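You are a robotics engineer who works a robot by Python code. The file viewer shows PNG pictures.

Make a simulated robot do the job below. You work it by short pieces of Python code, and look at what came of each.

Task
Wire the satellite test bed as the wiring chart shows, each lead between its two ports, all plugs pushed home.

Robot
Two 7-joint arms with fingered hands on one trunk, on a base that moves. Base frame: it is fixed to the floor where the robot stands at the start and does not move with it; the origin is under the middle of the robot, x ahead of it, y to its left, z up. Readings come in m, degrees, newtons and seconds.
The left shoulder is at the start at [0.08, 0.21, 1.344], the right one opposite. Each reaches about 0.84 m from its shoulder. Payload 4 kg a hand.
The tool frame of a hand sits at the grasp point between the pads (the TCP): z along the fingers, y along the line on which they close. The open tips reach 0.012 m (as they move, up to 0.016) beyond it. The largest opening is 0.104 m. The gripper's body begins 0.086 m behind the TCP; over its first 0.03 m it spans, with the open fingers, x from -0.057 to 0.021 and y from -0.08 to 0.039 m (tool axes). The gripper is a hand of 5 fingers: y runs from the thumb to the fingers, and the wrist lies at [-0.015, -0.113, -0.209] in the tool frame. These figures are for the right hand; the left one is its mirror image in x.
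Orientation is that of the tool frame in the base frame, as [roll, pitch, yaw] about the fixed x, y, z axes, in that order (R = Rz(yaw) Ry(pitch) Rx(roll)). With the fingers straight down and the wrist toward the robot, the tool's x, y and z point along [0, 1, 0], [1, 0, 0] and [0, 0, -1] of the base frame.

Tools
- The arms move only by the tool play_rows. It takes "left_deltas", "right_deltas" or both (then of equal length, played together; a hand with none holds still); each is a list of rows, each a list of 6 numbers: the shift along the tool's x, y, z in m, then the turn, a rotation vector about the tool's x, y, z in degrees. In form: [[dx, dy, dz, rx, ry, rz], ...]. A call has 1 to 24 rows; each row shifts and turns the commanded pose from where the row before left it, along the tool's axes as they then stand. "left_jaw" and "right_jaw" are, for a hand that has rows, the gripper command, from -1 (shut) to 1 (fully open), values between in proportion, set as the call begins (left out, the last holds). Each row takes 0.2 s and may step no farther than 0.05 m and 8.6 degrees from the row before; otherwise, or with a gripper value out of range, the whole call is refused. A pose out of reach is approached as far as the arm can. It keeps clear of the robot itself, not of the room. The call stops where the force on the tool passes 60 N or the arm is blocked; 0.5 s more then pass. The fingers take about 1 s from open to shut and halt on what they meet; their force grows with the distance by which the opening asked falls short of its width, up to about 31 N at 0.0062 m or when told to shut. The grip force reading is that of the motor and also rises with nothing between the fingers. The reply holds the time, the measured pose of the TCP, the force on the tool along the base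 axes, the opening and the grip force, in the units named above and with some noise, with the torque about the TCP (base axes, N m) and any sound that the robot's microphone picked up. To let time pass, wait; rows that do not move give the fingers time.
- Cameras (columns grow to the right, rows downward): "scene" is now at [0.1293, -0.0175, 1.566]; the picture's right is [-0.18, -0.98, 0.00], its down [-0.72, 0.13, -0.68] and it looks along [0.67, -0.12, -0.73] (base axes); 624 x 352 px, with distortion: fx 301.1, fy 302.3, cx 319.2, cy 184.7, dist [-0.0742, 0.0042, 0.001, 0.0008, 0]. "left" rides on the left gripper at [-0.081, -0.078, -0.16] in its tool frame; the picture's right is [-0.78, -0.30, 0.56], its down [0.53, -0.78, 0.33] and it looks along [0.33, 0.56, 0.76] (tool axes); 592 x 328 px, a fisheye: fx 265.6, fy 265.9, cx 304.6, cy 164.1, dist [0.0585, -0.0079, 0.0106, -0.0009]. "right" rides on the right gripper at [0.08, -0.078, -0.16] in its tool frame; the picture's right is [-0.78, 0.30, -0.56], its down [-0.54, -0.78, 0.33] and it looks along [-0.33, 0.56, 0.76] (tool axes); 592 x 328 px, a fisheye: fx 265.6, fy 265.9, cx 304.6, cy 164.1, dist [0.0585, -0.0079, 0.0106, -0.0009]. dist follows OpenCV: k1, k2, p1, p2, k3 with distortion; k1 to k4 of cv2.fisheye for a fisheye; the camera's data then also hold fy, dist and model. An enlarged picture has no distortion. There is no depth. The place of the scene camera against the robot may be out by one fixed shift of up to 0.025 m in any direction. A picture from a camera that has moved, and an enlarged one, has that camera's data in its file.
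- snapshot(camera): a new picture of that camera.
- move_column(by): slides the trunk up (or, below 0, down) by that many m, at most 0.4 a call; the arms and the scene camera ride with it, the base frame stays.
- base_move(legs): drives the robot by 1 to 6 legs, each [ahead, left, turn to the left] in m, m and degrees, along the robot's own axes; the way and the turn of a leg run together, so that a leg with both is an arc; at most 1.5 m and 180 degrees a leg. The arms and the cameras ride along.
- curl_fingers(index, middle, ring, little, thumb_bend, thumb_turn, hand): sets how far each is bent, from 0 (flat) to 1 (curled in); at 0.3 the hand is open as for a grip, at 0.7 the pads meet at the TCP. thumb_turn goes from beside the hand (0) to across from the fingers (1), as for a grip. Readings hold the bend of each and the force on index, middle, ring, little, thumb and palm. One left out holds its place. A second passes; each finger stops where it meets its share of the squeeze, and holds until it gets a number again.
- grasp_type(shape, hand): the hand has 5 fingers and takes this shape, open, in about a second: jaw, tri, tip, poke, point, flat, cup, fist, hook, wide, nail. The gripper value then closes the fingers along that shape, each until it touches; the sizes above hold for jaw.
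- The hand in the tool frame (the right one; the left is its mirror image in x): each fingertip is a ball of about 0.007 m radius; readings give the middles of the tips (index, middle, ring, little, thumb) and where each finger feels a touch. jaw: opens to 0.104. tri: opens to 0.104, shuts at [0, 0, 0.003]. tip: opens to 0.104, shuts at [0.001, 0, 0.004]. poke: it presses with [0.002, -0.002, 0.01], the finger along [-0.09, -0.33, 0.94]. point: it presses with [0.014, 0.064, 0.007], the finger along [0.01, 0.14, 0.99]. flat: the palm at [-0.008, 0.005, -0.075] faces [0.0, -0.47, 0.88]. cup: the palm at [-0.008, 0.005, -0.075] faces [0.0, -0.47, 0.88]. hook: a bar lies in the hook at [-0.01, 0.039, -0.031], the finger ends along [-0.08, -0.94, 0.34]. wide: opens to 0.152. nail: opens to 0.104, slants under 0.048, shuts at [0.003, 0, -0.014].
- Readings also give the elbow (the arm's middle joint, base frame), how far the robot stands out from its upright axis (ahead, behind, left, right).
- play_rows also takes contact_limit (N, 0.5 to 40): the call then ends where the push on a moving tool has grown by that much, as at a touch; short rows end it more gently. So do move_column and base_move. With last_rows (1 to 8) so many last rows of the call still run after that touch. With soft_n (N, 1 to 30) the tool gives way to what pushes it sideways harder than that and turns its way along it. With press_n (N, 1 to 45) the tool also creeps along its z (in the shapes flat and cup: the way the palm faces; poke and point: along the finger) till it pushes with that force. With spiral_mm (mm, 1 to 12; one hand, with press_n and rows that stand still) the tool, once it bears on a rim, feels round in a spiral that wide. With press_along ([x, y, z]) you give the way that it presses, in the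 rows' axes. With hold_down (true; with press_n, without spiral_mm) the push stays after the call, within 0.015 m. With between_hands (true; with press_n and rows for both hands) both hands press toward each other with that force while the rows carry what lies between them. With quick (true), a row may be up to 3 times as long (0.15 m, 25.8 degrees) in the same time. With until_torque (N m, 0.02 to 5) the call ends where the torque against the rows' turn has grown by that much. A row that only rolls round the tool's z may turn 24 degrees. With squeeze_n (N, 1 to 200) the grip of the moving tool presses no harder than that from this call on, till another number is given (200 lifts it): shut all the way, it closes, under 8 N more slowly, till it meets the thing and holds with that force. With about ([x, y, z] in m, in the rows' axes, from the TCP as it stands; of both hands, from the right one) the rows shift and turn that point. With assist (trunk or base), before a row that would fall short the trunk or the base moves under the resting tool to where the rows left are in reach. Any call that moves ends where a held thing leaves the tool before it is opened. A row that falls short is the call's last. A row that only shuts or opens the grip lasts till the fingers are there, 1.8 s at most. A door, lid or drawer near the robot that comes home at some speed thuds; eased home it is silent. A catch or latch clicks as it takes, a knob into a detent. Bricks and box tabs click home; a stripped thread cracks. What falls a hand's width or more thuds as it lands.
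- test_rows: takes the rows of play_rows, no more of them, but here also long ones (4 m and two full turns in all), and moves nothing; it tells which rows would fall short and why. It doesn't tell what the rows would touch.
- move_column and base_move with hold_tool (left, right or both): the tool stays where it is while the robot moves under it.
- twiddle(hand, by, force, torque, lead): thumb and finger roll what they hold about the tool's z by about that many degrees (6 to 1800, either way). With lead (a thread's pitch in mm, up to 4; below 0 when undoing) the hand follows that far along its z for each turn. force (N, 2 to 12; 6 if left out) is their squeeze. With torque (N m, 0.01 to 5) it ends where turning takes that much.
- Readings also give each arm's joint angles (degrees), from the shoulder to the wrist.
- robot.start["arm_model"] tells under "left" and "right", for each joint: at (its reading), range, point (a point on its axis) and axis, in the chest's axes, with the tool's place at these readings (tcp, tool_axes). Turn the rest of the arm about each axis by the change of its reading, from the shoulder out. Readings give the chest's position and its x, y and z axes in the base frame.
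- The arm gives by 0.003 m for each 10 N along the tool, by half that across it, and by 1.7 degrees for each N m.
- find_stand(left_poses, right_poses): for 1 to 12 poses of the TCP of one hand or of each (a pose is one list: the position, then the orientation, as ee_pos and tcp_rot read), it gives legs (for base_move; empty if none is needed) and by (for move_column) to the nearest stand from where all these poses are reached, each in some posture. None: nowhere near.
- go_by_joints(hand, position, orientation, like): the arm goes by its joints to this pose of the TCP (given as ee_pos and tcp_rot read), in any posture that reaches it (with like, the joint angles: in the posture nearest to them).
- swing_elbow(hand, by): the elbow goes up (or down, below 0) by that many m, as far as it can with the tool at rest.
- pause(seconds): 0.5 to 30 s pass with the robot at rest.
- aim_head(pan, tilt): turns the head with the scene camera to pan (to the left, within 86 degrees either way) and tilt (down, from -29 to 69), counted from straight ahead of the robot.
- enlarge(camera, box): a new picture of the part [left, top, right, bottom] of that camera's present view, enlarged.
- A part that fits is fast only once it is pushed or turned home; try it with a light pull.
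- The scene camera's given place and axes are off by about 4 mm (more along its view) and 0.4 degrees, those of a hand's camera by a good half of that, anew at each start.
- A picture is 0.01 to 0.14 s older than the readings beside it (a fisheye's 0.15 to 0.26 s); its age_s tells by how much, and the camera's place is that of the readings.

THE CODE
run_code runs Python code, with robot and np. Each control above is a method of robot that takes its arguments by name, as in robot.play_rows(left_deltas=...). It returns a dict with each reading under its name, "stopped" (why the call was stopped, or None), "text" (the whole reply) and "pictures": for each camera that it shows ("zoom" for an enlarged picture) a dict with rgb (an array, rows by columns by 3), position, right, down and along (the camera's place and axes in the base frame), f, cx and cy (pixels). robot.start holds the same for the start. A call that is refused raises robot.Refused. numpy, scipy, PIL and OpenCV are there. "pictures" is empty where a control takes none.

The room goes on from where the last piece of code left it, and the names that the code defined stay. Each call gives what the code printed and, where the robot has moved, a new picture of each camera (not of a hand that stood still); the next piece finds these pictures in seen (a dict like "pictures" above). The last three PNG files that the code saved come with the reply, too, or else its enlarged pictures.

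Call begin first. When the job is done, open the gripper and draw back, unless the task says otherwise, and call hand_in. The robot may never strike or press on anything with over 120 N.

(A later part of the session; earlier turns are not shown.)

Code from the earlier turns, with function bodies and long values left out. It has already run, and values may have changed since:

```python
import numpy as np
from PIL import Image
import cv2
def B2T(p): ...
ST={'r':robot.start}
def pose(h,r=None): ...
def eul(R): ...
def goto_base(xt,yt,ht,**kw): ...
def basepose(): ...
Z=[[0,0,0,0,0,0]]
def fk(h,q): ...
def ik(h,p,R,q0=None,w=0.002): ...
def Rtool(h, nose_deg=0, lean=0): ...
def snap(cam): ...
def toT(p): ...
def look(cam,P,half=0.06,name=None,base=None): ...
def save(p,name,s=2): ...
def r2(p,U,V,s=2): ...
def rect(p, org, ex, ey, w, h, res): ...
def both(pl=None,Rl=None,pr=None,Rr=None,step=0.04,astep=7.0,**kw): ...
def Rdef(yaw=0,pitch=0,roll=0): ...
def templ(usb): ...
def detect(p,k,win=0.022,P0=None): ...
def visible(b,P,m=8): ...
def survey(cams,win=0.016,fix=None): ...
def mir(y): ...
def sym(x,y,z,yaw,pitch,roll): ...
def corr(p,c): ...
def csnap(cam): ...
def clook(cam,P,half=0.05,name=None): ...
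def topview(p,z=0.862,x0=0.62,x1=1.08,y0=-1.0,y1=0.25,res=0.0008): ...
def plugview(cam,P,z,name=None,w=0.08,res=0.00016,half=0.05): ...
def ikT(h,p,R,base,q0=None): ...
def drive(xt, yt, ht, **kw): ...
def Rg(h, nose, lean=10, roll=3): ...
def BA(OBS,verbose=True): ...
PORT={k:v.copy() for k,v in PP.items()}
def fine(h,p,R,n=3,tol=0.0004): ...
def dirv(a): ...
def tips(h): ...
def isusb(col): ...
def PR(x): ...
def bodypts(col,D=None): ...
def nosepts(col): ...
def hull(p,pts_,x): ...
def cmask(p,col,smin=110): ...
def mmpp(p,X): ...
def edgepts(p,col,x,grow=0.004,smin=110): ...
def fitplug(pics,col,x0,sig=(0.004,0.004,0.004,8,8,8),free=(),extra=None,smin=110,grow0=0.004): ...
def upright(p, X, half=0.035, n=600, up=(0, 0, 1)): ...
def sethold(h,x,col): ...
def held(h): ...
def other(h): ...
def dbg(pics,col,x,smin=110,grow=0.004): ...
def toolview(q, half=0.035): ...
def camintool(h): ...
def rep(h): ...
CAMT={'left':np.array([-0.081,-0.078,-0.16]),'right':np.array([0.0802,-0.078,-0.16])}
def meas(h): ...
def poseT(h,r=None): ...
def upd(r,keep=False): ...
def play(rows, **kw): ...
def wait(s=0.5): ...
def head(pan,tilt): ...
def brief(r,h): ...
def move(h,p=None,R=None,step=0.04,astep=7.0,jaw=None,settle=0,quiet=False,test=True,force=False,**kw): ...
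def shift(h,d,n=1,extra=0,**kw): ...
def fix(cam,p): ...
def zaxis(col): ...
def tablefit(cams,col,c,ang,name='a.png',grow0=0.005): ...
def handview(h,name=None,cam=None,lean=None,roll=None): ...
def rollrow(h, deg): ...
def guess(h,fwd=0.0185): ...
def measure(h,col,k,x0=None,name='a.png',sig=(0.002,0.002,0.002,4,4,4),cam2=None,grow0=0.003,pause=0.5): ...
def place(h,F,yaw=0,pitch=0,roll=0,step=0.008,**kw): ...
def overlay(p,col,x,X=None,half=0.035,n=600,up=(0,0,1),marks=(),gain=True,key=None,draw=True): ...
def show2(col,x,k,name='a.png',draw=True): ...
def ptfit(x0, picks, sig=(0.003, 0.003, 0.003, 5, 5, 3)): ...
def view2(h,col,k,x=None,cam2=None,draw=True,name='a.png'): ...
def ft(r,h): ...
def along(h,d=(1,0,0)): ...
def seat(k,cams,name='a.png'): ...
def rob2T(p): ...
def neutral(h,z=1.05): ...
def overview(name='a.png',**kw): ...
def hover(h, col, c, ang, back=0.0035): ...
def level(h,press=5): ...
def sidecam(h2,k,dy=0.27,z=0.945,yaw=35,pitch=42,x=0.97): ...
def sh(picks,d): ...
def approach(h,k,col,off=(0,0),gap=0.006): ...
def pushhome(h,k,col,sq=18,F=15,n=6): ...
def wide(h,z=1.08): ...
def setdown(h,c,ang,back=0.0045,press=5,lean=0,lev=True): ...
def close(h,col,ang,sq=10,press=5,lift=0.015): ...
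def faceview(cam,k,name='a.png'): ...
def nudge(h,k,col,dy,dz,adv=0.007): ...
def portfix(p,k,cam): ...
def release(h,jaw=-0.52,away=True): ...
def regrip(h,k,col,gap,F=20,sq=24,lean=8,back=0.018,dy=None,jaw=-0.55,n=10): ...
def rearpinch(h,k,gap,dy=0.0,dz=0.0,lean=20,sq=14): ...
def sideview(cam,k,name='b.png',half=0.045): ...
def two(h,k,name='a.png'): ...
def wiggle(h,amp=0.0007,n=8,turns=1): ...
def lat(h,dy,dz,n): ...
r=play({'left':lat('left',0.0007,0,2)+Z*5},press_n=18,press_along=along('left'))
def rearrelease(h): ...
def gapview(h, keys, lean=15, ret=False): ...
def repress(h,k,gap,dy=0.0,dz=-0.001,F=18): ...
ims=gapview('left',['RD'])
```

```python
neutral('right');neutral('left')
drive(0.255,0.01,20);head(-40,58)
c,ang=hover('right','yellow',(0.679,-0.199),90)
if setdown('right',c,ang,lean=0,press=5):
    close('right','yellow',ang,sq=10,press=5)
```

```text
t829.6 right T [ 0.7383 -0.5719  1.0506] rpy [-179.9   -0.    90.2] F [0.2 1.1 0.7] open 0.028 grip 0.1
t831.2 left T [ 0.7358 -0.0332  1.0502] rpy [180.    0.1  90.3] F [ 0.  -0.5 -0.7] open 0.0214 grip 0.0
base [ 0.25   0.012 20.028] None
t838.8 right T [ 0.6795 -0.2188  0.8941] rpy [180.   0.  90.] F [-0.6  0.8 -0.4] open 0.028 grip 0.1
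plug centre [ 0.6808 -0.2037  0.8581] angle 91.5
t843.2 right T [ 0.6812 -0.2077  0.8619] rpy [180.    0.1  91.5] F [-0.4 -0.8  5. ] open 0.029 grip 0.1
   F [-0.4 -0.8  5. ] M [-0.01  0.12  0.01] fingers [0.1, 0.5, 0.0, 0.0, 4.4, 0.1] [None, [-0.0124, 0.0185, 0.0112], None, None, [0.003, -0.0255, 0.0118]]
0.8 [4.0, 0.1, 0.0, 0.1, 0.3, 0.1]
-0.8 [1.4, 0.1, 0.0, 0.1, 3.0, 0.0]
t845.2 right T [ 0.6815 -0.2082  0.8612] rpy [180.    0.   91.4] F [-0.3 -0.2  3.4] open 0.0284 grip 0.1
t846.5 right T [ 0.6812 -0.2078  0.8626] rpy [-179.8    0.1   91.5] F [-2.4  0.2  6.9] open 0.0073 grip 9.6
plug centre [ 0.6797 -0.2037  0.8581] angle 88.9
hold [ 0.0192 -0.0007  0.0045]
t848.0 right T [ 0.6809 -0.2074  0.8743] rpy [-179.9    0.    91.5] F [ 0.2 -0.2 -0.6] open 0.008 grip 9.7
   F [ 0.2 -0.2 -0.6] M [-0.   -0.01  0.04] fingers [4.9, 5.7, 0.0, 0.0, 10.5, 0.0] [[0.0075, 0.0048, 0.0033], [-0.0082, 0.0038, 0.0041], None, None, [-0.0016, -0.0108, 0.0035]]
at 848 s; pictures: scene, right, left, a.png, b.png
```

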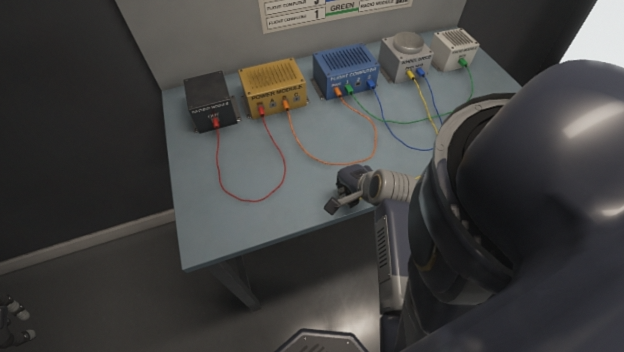

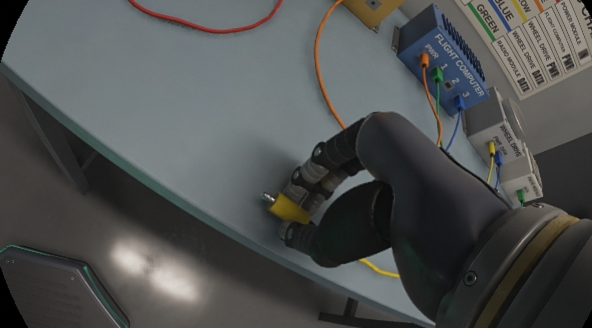

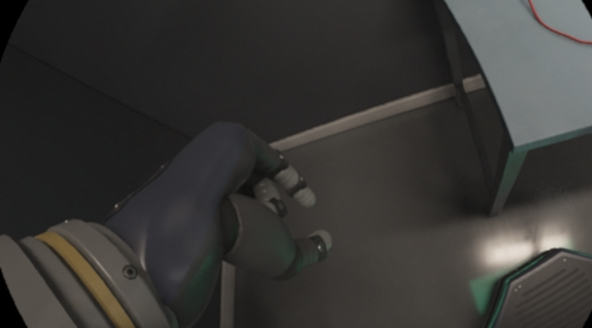

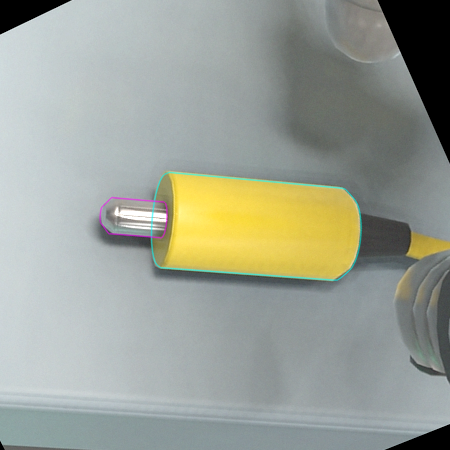

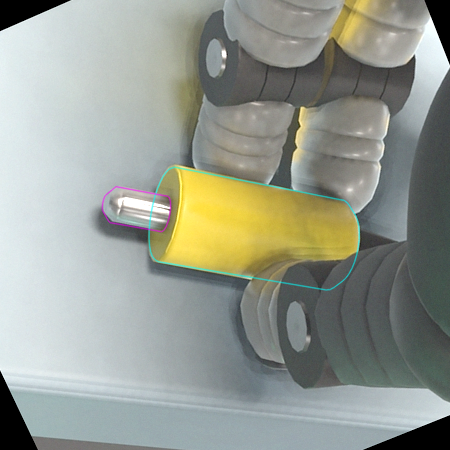

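```python
move('right',[0.70,-0.235,0.96],Rg('right',88,0,0),step=0.02)
move('right',[0.77,-0.26,1.07],Rg('right',75,0,0),step=0.02)
drive(0.385,0.04,20)
move('right',[0.96,-0.205,1.0],Rg('right',30,0,0),step=0.02,astep=6)
move('right',[0.985,-0.197,0.92],Rg('right',0,0,0),step=0.015,astep=6)
place('right',PORT['C']-[0.030,0,0],yaw=-3)
move('left',[0.82,0.22,1.03],Rdef(-10,25),quiet=True)
sidecam('left','C',dy=0.30,x=0.96,z=0.98,yaw=38)
view2('right','yellow','C')
```

```text
t849.4 right T [ 0.7003 -0.2355  0.9605] rpy [179.9   0.1  87.9] F [-0.3  0.3 -1.4] open 0.008 grip 10.2
t851.3 right T [ 0.7704 -0.2607  1.0697] rpy [-180.     0.1   74.9] F [-0.5  0.   0.1] open 0.0067 grip 10.4
base [ 0.384  0.043 20.012] None
t855.6 right T [ 0.9603 -0.2049  1.0014] rpy [179.8  -0.   30.1] F [-0.  -0.1 -0.1] open 0.0067 grip 10.2
t857.3 right T [ 0.9848 -0.1968  0.9199] rpy [-179.9    0.    -0. ] F [-0.3 -0.4  0.3] open 0.0067 grip 9.8
t858.5 right T [ 1.0007 -0.1944  0.8943] rpy [-179.8    0.2   -0.6] F [ 0.8  0.6 -0.5] open 0.0067 grip 10.2
held [ 1.0199 -0.1939  0.8897 -3.1651 -0.0599 -0.0026]
t862.0 left T [0.9603 0.1063 0.9799] rpy [137.9  -0.2  52.1] F [-0.6  0.6 -0.3] open 0.0288 grip 0.1
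port C seen off by [0.  0.4 1.3] 0.8
at 863 s; pictures: scene, right, left, a.png
```

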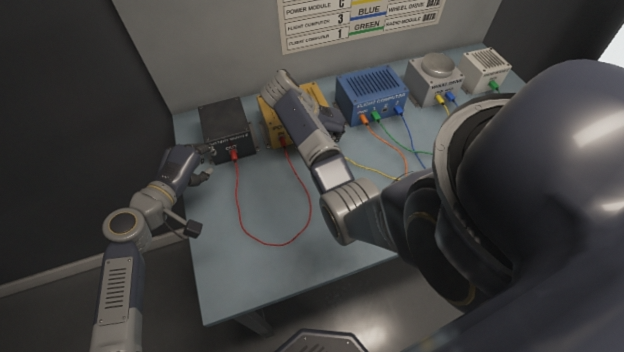

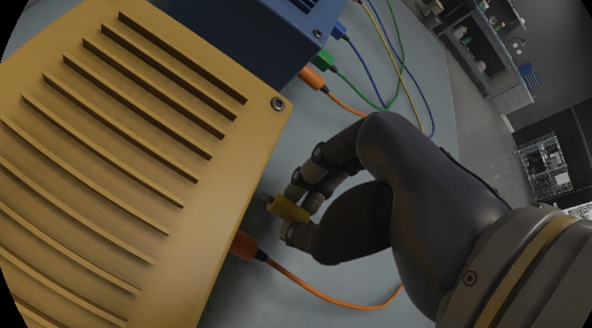

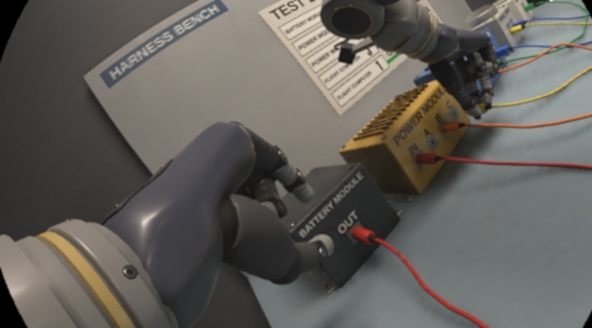

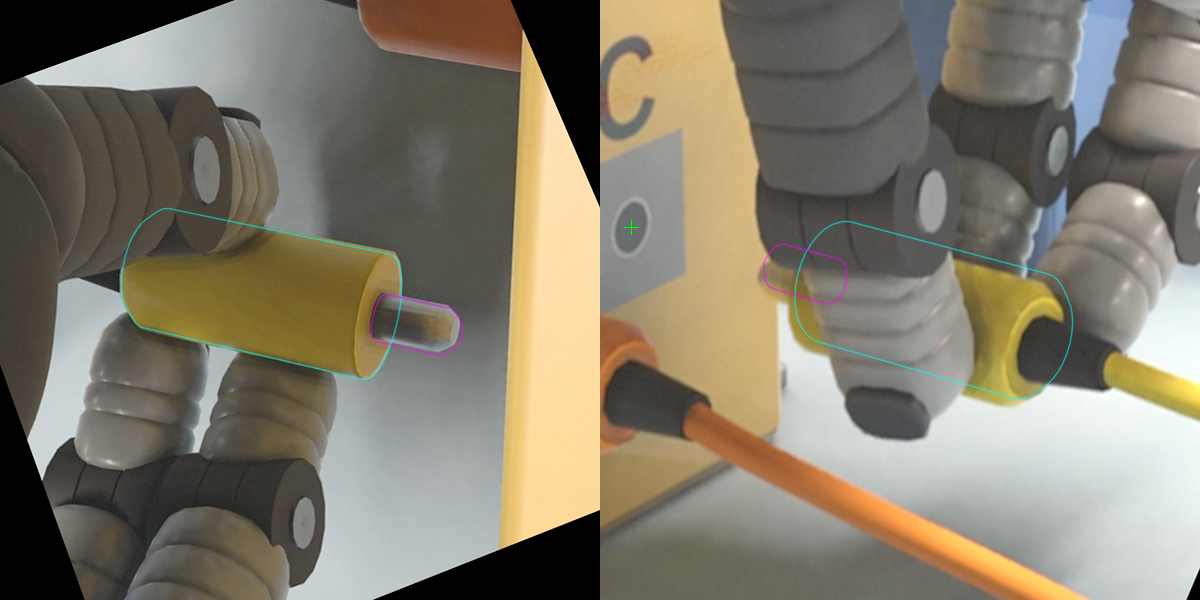

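```python
x=ptfit(held('right'),[(9.5,(454,329)),(0,(378,316)),(-30.3,(146,270)),(9.5,(762,277)),(-30.3,(1035,347)),(-40,(1108,372))])
print(x,(x[:3]-PORT['C'])*1000)
sethold('right',x,'yellow')
approach('right','C','yellow')
wait(0.5);faceview('left','C')
```

```text
resid mm [ 0.8 -0.1  0.5 -0.5  0.4 -0.9  0.7 -0.7  0.7  0.   0.5 -0.5]
[ 1.0199 -0.1936  0.8889 -2.4919  0.3778 -0.0026] [-30.0497   0.2942  -1.4667]
t864.1 right T [ 1.0154 -0.1952  0.8959] rpy [-179.7    0.5    2.1] F [ 0.4 -0.   0.8] open 0.0067 grip 9.9
held [ 1.0345 -0.1934  0.8904  0.1783  0.0807  0.0552]
t866.4 right T [ 1.0251 -0.1954  0.8959] rpy [-179.7    0.4    2.1] F [-2.2 -0.2 -0.1] open 0.0067 grip 9.3
   F [-2.2 -0.2 -0.1] M [ 0.01  0.05 -0.01] fingers [5.2, 5.7, 0.1, 0.0, 10.3, 0.0] [[0.0082, 0.0055, 0.0033], [-0.0092, 0.0048, 0.0049], None, None, [-0.0014, -0.0095, 0.0041]]
depth of the tip (mm) 3.7
at 867 s; pictures: scene, right, a.png
```

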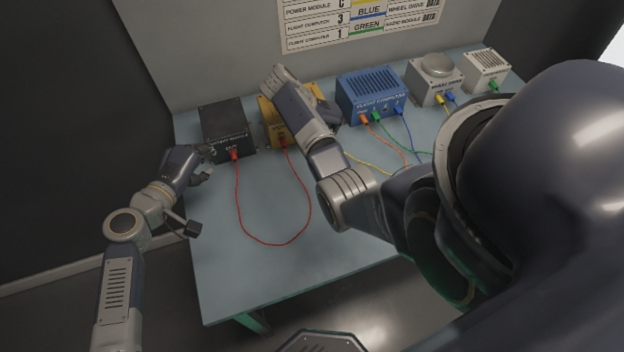

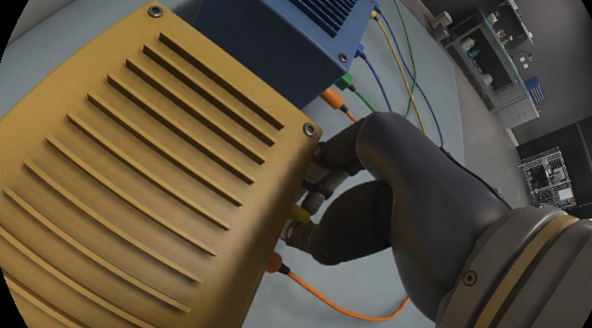

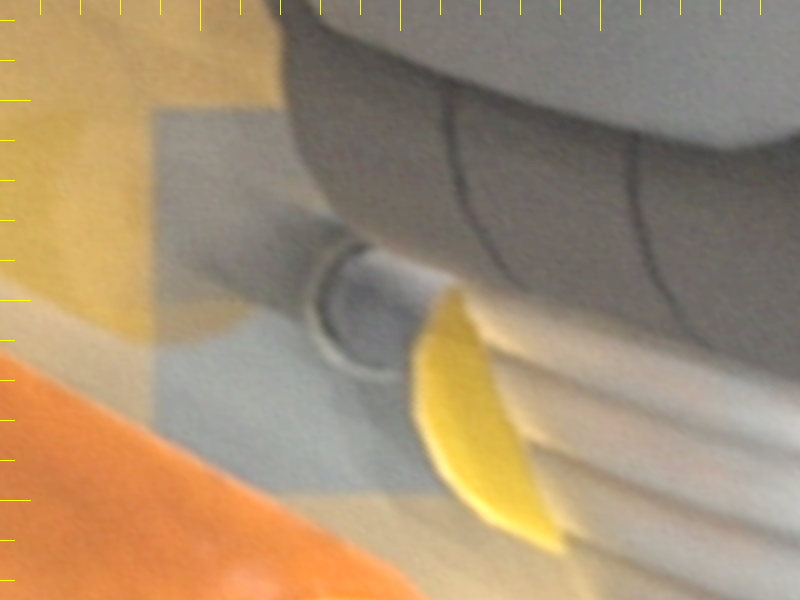

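```python
r=play({'right':Z*2},squeeze_n=25,right_jaw=-1)
r=play({'right':lat('right',0.0016,0.0003,6)+Z*5},press_n=17,press_along=along('right'));brief(r,'right');ft(r,'right')
wait(0.5);sideview('left','C','a.png');
```

```text
SOUND heard snap
t870.5 right T [ 1.0326 -0.1954  0.8944] rpy [-179.8    0.5    1.2] F [-14.7  -4.5   1. ] open 0.0051 grip 24.9
   F [-14.7  -4.5   1. ] M [ 0.04 -0.32 -0.3 ] fingers [20.3, 13.0, 0.0, 0.1, 22.8, 0.1] [[0.0095, 0.0064, 0.0042], [-0.0112, 0.005, 0.0057], None, None, [-0.0013, -0.0077, 0.0036]]
at 871 s; pictures: scene, right, a.png
```

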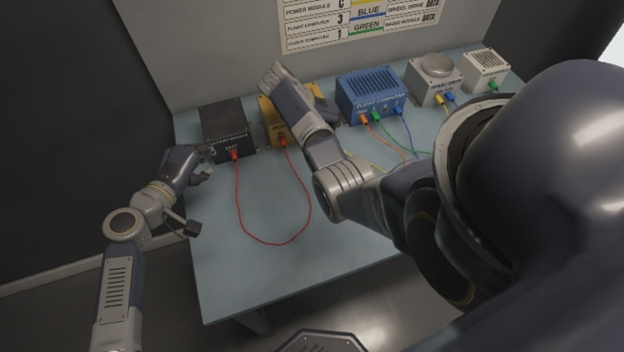

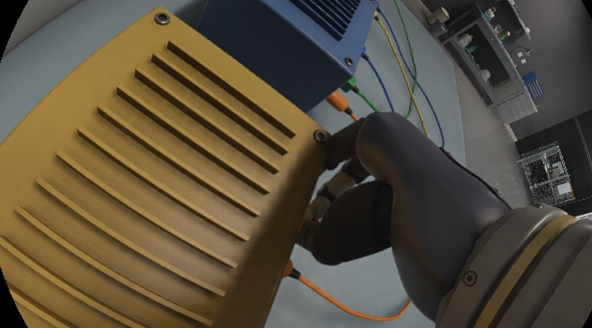

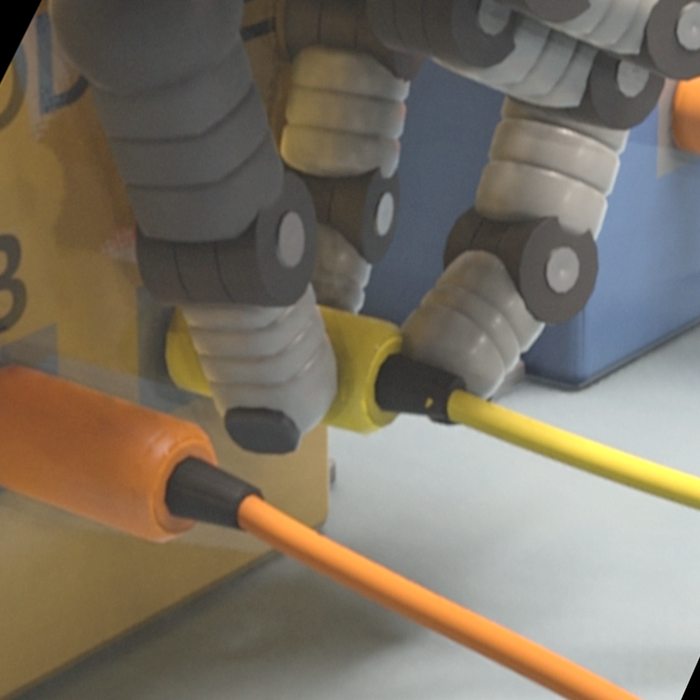

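```python
release('right',jaw=-0.58)
move('left',[0.78,0.42,1.05],Rdef(15,10),quiet=True)
upd(robot.grasp_type(shape='tip',hand='right'),keep=True)
r=play({'right':Z*3},right_jaw=-0.6)
ims=gapview('right',['FP','F1','F3'])
ims2=gapview('right',['B','C'])
ims3=gapview('right',['IN'])
Image.fromarray(np.vstack([np.hstack(ims),np.hstack(ims2+ims3)])).save('a.png')
print(ST['r']['right_joint angles'])
```

```text
t871.7 right T [ 1.0336 -0.1942  0.8953] rpy [-179.9    0.8    1.8] F [-6.3 -0.  -0.8] open 0.0055 grip 24.8
   F [-3.3 -1.6  0.5] M [-0.   -0.15 -0.11] fingers [3.3, 0.0, 0.1, 0.0, 0.0, 0.0] [[0.0186, 0.0326, -0.0477], None, None, None, None]
t875.4 right T [ 1.0313 -0.1929  0.8984] rpy [-179.8    0.3    1.8] F [-0.8 -0.5 -0.3] open 0.0214 grip 0.1
t876.7 right T [ 1.0258 -0.1929  0.9198] rpy [-179.9    0.4    1.8] F [-0.1  1.2 -0.1] open 0.0227 grip 0.1
t877.8 right T [ 0.9709 -0.1931  0.9494] rpy [-179.9    0.3    1.9] F [ 0.4 -0.5 -0.2] open 0.0227 grip 0.1
t885.8 right T [ 1.0107 -0.4143  0.9398] rpy [-179.8  -14.8    0.1] F [-0.5 -0.5  0.2] open 0.02 grip 0.1
t888.2 right T [ 1.0086 -0.2118  0.9396] rpy [180.  -15.1   0. ] F [-0.4 -0.3 -0.3] open 0.02 grip 0.0
t890.0 right T [ 1.0107 -0.1175  0.9397] rpy [179.9 -15.1   0.1] F [-0.1 -0.8  0.2] open 0.02 grip 0.1
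[5.3, 30.4, -4.1, 68.2, -37.8, -96.2, 108.3]
at 890 s; pictures: scene, right, left, a.png
```

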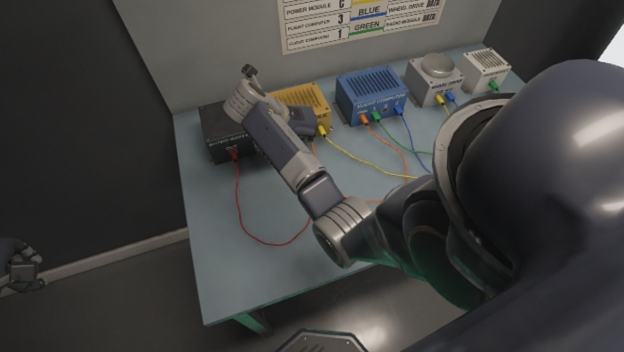

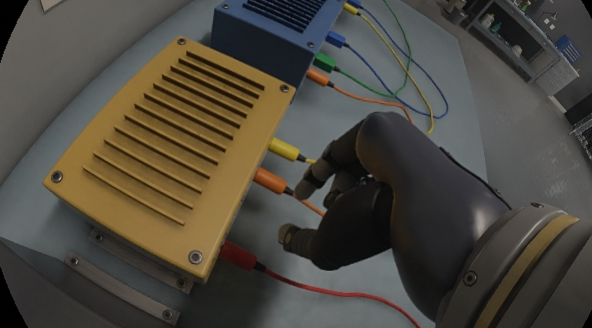

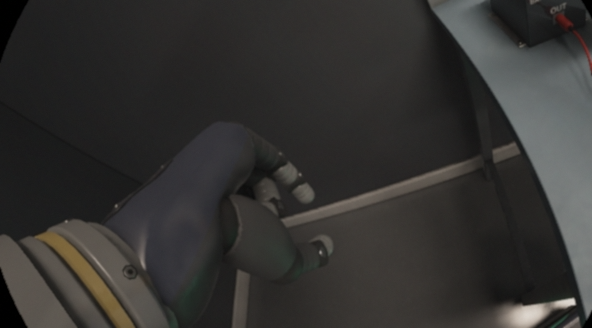

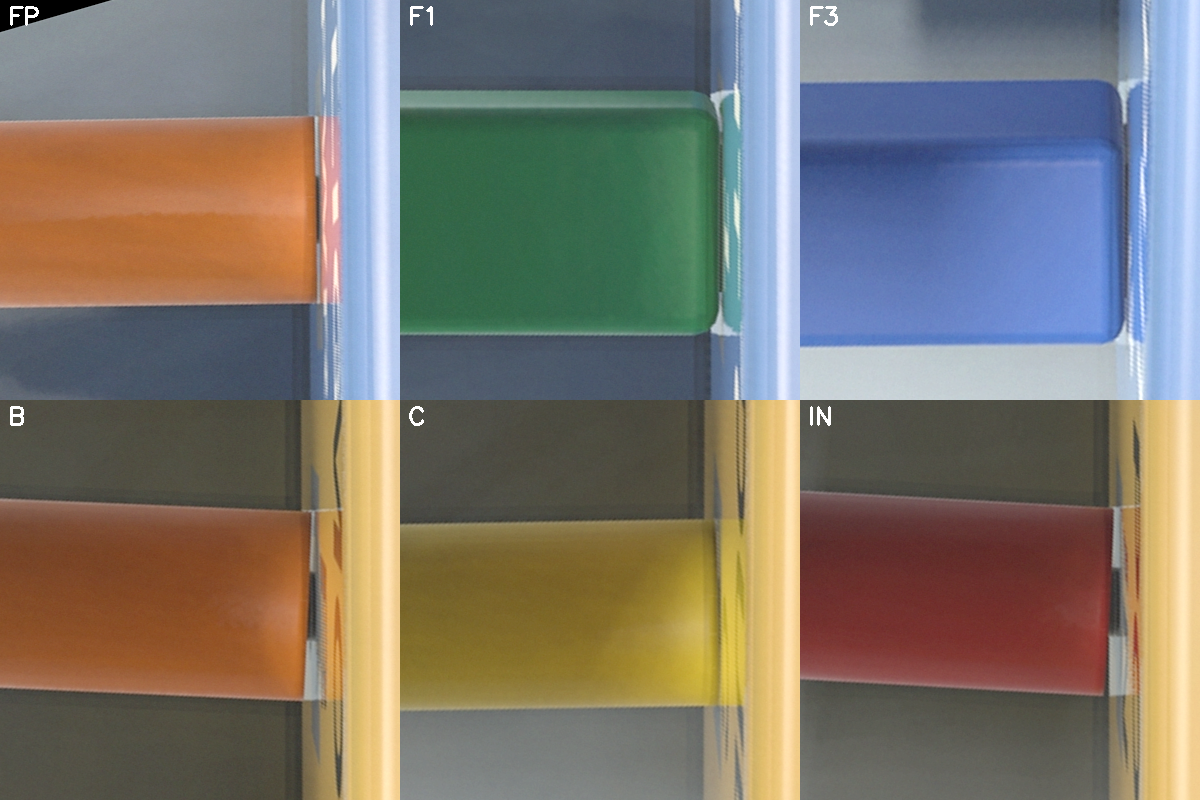

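```python
repress('right','IN',0.001,dy=0.0,dz=0.0005)
shift('right',[-0.01,0,0.015],n=2)
repress('right','B',0.0007,dy=0.0,dz=0.0005)
ims2=gapview('right',['B','C'])
ims3=gapview('right',['IN'])
print(ikT('right',[1.01,0.02,0.94],Rg('right',0,15,0),basepose(),ST['r']['right_joint angles']))
Image.fromarray(np.hstack(ims2+ims3)).save('a.png')
```

```text
t894.1 right T [ 1.0079 -0.0801  0.8932] rpy [-179.9  -20.     0.1] F [-0.9  0.1 -0.4] open 0.02 grip 0.0
   F [-0.9  0.1 -0.4] M [0.04 0.02 0.02] fingers [0.0, 0.0, 0.0, 0.0, 0.0, 0.0] None
t896.2 right T [ 1.008  -0.0805  0.8931] rpy [179.9 -19.9   0.1] F [-2.3 -0.9  0.5] open 0.0 grip 13.6
   F [-2.3 -0.9  0.5] M [-0.04  0.01 -0.03] fingers [11.1, 0.0, 0.0, 0.0, 8.3, 0.0] [[0.0015, 0.0039, 0.0059], None, None, None, [0.0013, -0.0007, 0.005]]
t900.2 right T [ 1.0162 -0.0802  0.8924] rpy [179.7 -19.2  -0.6] F [-17.1  -2.4   1. ] open 0.0 grip 13.8
   F [-17.1  -2.4   1. ] M [-0.01  0.09 -0.19] fingers [20.6, 0.1, 0.0, 0.0, 11.1, 0.0] [[0.0018, 0.0071, 0.0057], None, None, None, [-0.0053, -0.0002, 0.0039]]
t900.9 right T [ 1.0152 -0.0812  0.8924] rpy [179.8 -19.3  -0.8] F [-12.6  -3.    1.3] open 0.0 grip 14.1
   F [0.7 0.2 0.4] M [-0.    0.02 -0.03] fingers [0.0, 0.0, 0.0, 0.0, 0.1, 0.0] None
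t904.9 right T [ 1.0137 -0.0794  0.9176] rpy [-179.8  -20.    -0.2] F [-0.6 -0.5  0.1] open 0.0214 grip 0.0
t905.6 right T [ 1.0036 -0.0796  0.933 ] rpy [-179.9  -19.9   -0.2] F [ 1.  -0.2  0. ] open 0.0214 grip 0.0
t909.1 right T [ 1.0085 -0.1558  0.8931] rpy [179.9 -19.9  -0.1] F [ 0.2 -0.3 -0.2] open 0.0218 grip 0.2
   F [ 0.2 -0.3 -0.2] M [-0.01 -0.02 -0.01] fingers [0.0, 0.1, 0.0, 0.0, 0.0, 0.0] None
t911.4 right T [ 1.0085 -0.1558  0.8932] rpy [179.9 -19.8  -0.1] F [-0.9 -0.7  0.4] open 0.0 grip 14.0
   F [-0.9 -0.7  0.4] M [ 0.01 -0.   -0.01] fingers [7.7, 0.0, 0.0, 0.1, 6.2, 0.0] [[0.0023, 0.0021, 0.0059], None, None, None, [0.0016, -0.0036, 0.0055]]
t915.5 right T [ 1.0162 -0.1564  0.8941] rpy [179.8 -19.   -0.7] F [-15.6  -2.3   2.6] open 0.0 grip 13.7
   F [-15.6  -2.3   2.6] M [-0.    0.05 -0.11] fingers [19.8, 0.1, 0.1, 0.0, 9.3, 0.1] [[0.0017, 0.0033, 0.0061], None, None, None, [-0.0063, -0.0017, 0.0045]]
t916.6 right T [ 1.0154 -0.1545  0.8948] rpy [179.9 -19.4  -0.1] F [-11.8  -2.4   2.4] open 0.0 grip 4.8
   F [ 0.4  0.5 -0.6] M [ 0.02 -0.02 -0.01] fingers [0.0, 0.0, 0.0, 0.0, 0.0, 0.0] None
t920.7 right T [ 1.0136 -0.1529  0.919 ] rpy [-179.9  -19.7    0.1] F [-0.4 -0.4 -0.3] open 0.0192 grip 0.0
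t922.1 right T [ 1.0107 -0.213   0.939 ] rpy [-179.9  -15.1    0.1] F [-0.2  0.4  1.4] open 0.0192 grip 0.0
t924.0 right T [ 1.0102 -0.1177  0.9393] rpy [179.8 -15.   -0.1] F [-0.   0.3 -1. ] open 0.0192 grip 0.2
(array([-38.,  56.,  71.,  50., -93., -78., 114.]), np.float64(0.0), np.float64(0.0), array([0.64, 0.09, 1.17]))
at 924 s; pictures: scene, a.png
```

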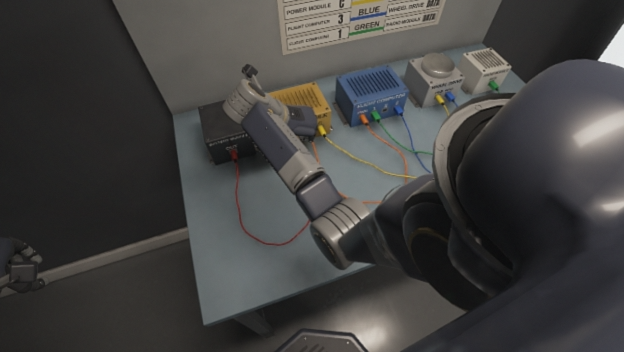

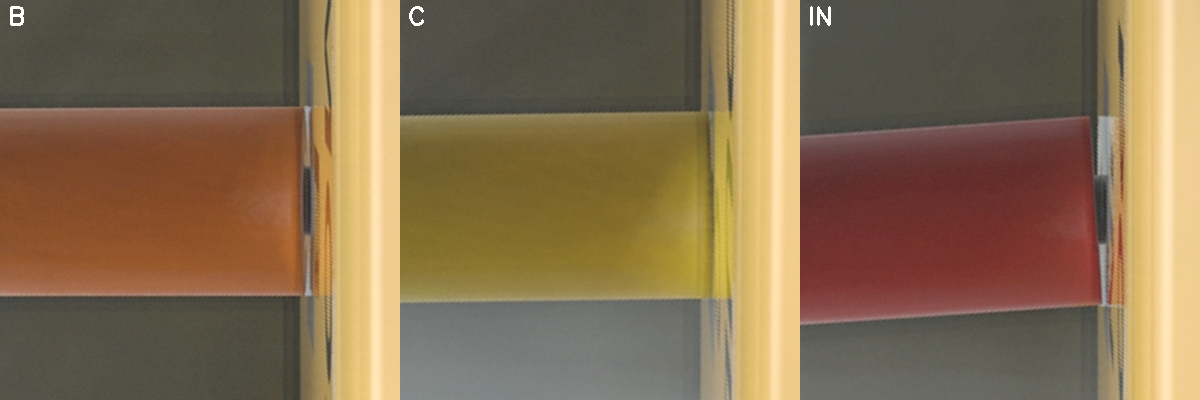

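```python
if rearpinch('right','IN',0.0008,dy=-0.002,dz=-0.001,sq=14):
    r=shift('right',[0,0.0025,0.0005],n=3,extra=2);ft(r,'right')
    r=play({'right':lat('right',0.0025,0.0003,6)+Z*3},press_n=13,press_along=along('right'));brief(r,'right');ft(r,'right')
    wait(0.5)
    a=clook('right',PORT['IN']-[0.02,0,0],0.04);i1=upright(a,PORT['IN']-[0.02,0,0],0.03,600,up=(0,1,0))['rgb'].astype(float)
    Image.fromarray((255*(i1/max(np.percentile(i1,99.5),60)).clip(0,1)**0.7).astype(np.uint8)).save('a.png')
```

```text
t928.2 right T [ 1.0078 -0.0818  0.8921] rpy [180. -20.   0.] F [-0.3  0.1  0. ] open 0.0192 grip 0.0
   F [-0.3  0.1  0. ] M [ 0.02 -0.03  0.02] fingers [0.0, 0.0, 0.1, 0.0, 0.0, 0.0] None
t930.3 right T [ 1.0079 -0.0819  0.8922] rpy [180.  -20.1  -0.1] F [-0.6 -0.7 -0.8] open 0.0001 grip 14.0
   F [-0.6 -0.7 -0.8] M [-0.04  0.01 -0.03] fingers [11.6, 0.0, 0.0, 0.0, 8.1, 0.0] [[0.0007, 0.0024, 0.0043], None, None, None, [0.0007, -0.004, 0.0055]]
t931.5 right T [ 1.0078 -0.0797  0.8928] rpy [179.9 -20.   -0. ] F [-1.7 -0.9  0.5] open 0.0001 grip 13.7
   F [-1.7 -0.9  0.5] M [-0.02 -0.02  0.01] fingers [11.7, 0.0, 0.0, 0.0, 7.7, 0.0] [[0.0022, 0.0015, 0.006], None, None, None, [0.0007, -0.0036, 0.0055]]
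t933.5 right T [ 1.0119 -0.0801  0.8932] rpy [179.8 -19.5  -0.3] F [-12.3  -1.7   0.4] open 0.0001 grip 13.9
   F [-12.3  -1.7   0.4] M [-0.03  0.01 -0.09] fingers [16.9, 0.0, 0.1, 0.1, 9.7, 0.0] [[0.0022, 0.0016, 0.0061], None, None, None, [-0.0021, -0.0045, 0.0039]]
at 934 s; pictures: scene, right, a.png
```

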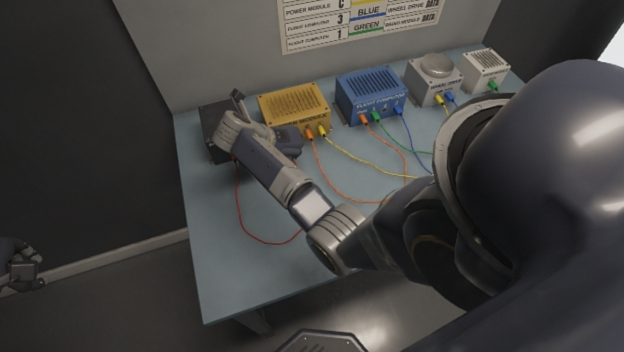

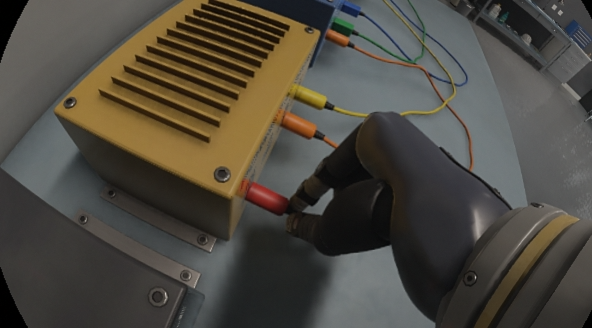

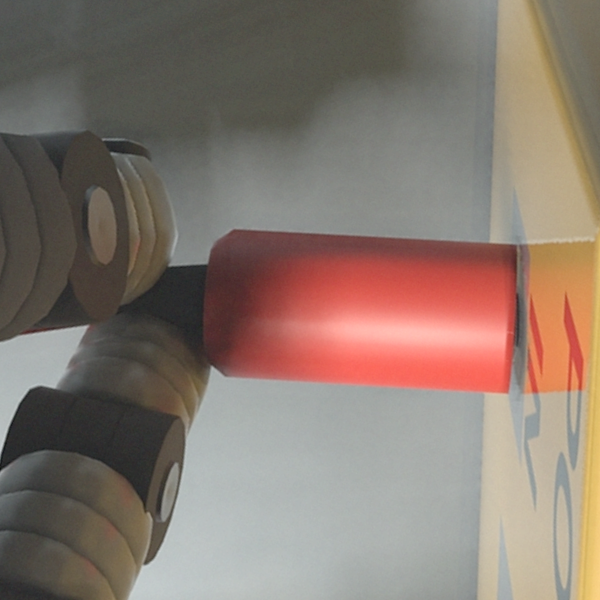

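```python
r=play({'right':lat('right',-0.001,0,3)+Z*4},press_n=14,press_along=along('right'));brief(r,'right');ft(r,'right')
r=play({'right':Z*3},right_jaw=-0.62);ft(r,'right')
shift('right',[-0.005,0,0.0],n=1)
shift('right',[-0.004,0,0.025],n=3,contact_limit=5)
ims=gapview('right',['IN'])+gapview('right',['OUT'])
Image.fromarray(np.hstack(ims)).save('a.png')
```

```text
t935.6 right T [ 1.0128 -0.0804  0.8928] rpy [179.8 -19.5  -0.3] F [-13.1  -2.3   1.8] open 0.0001 grip 13.9
   F [-13.1  -2.3   1.8] M [ 0.02  0.   -0.09] fingers [17.9, 0.0, 0.1, 0.0, 10.8, 0.0] [[0.0015, 0.0035, 0.0059], None, None, None, [-0.0041, -0.0038, 0.004]]
   F [-0.  -0.7 -0.2] M [-0.01  0.    0.  ] fingers [0.0, 0.0, 0.0, 0.1, 0.0, 0.1] None
t938.8 right T [ 1.0142 -0.0787  0.8926] rpy [179.9 -19.7  -0.1] F [ 0.1  0.1 -1.2] open 0.0226 grip 0.0
t940.2 right T [ 1.01   -0.0787  0.9181] rpy [179.9 -19.7  -0.1] F [ 0.5 -0.4  0.3] open 0.0226 grip 0.0
t941.2 right T [ 1.0098 -0.118   0.9397] rpy [-180.   -15.3    0.2] F [-0.6 -0.3 -0.5] open 0.0226 grip 0.0
t943.2 right T [1.0099 0.0207 0.9404] rpy [-179.9  -15.    -0.1] F [-0.9  0.8 -1.3] open 0.0225 grip 0.0
at 944 s; pictures: scene, right, a.png
```

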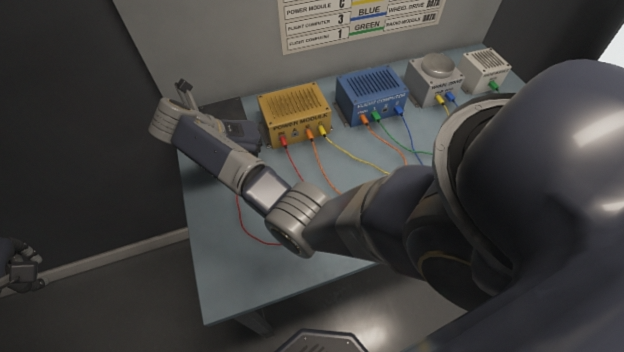

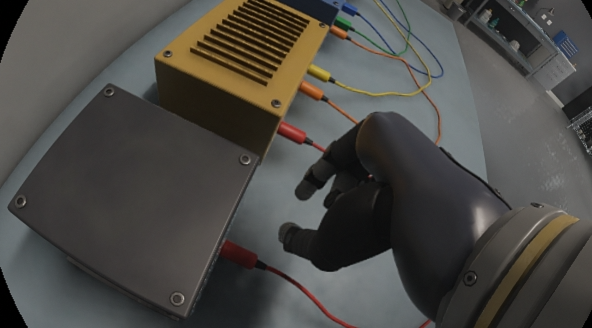

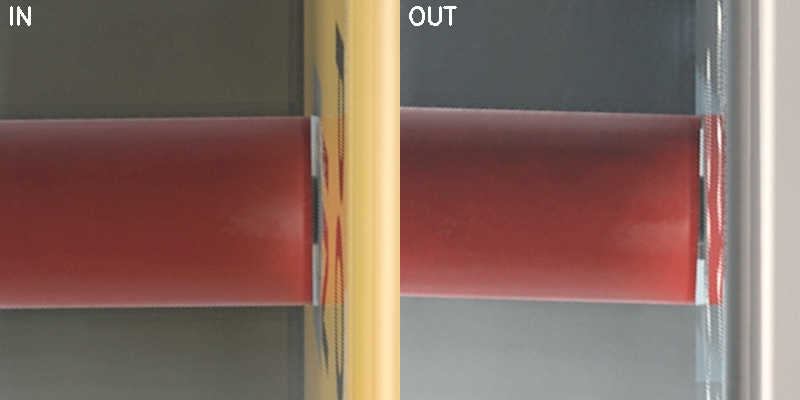

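```python
move('right',[0.93,-0.02,1.02],quiet=True)
wide('right');wide('left')
drive(0.28,0.04,20);drive(0.22,-0.38,0)
upd(robot.grasp_type(shape='jaw',hand='right'));upd(robot.grasp_type(shape='jaw',hand='left'))
r=play({'left':Z*3,'right':Z*3},left_jaw=1,right_jaw=1);brief(r,'left');brief(r,'right')
head(0,45);wait(3)
ims=[]
for y in (-0.06,-0.38,-0.68):
    ims.append(clook('scene',[1.03,y,0.895],0.19)['rgb'])
ch=clook('scene',[1.2,-0.41,1.19],0.24)['rgb']
Image.fromarray(np.vstack([np.hstack(ims[:2]),np.hstack([ims[2],ch])])).save('b.png')
overview()
```

```text
base [ 0.28   0.038 20.02 ] None
base [ 0.218 -0.38   0.09 ] None
t960.0 left T [0.6008 0.0938 1.0808] rpy [-179.9    0.   105.1] F [-0.2 -0.9  0.3] open 0.1036 grip 0.0
t960.0 right T [ 0.6004 -0.8451  1.0782] rpy [180.    0.2  75. ] F [ 0.6  0.  -0.6] open 0.0994 grip 0.1
at 965 s; pictures: scene, right, left, b.png, a.png
```

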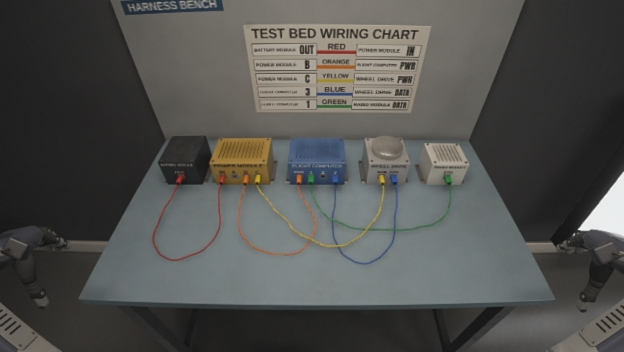

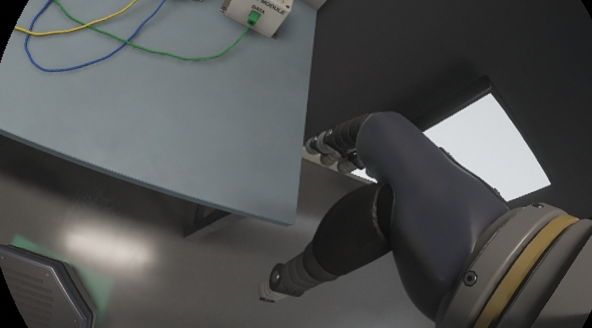

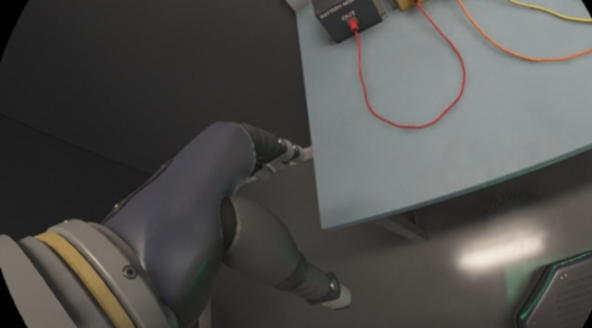

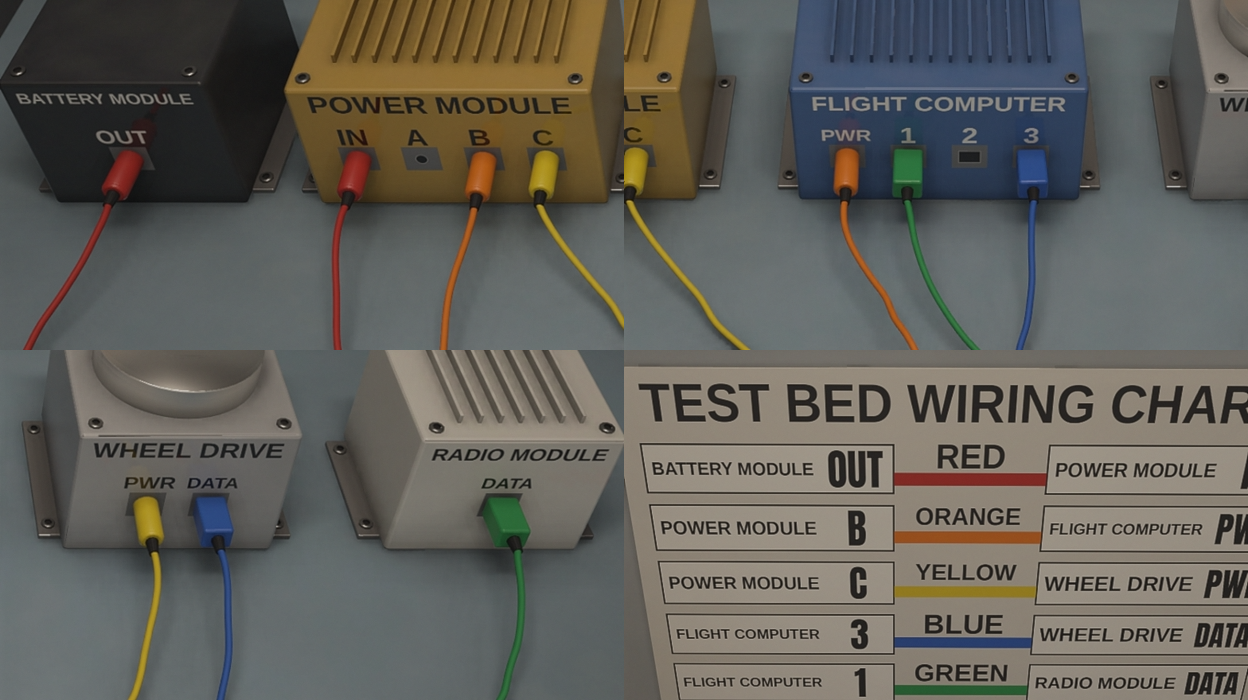

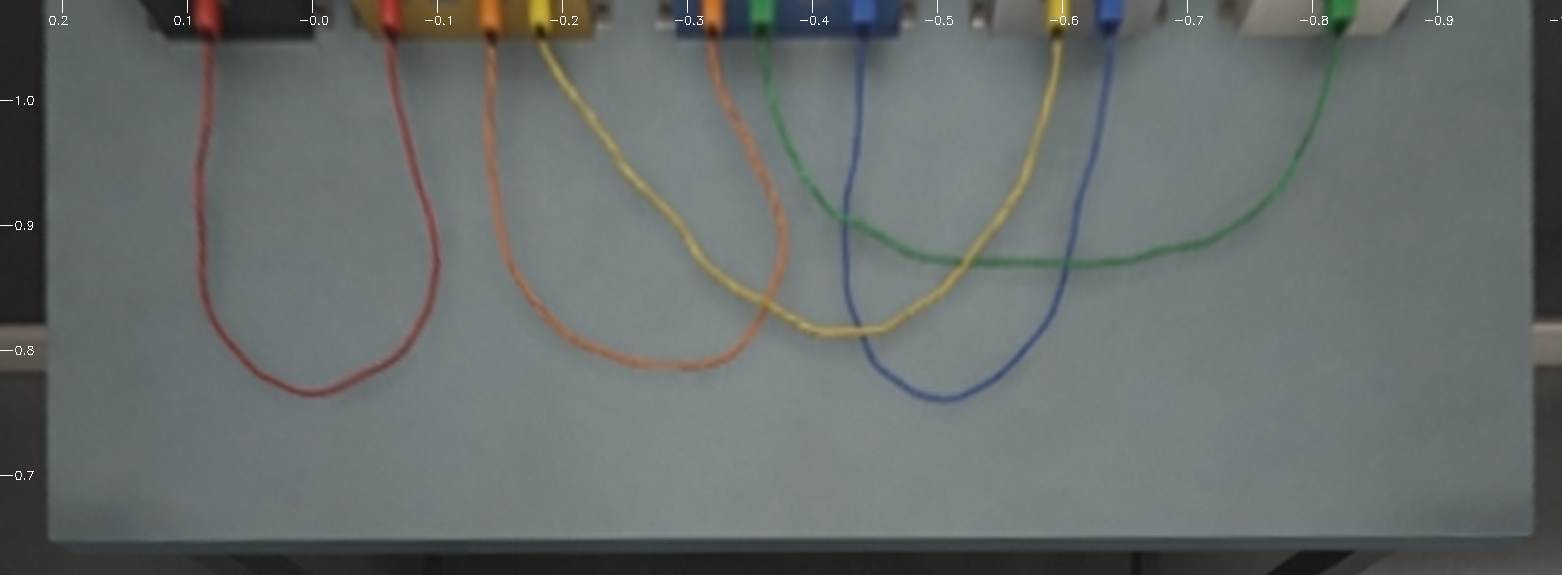

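Request:
hand_in()

```text
Handed in.
```

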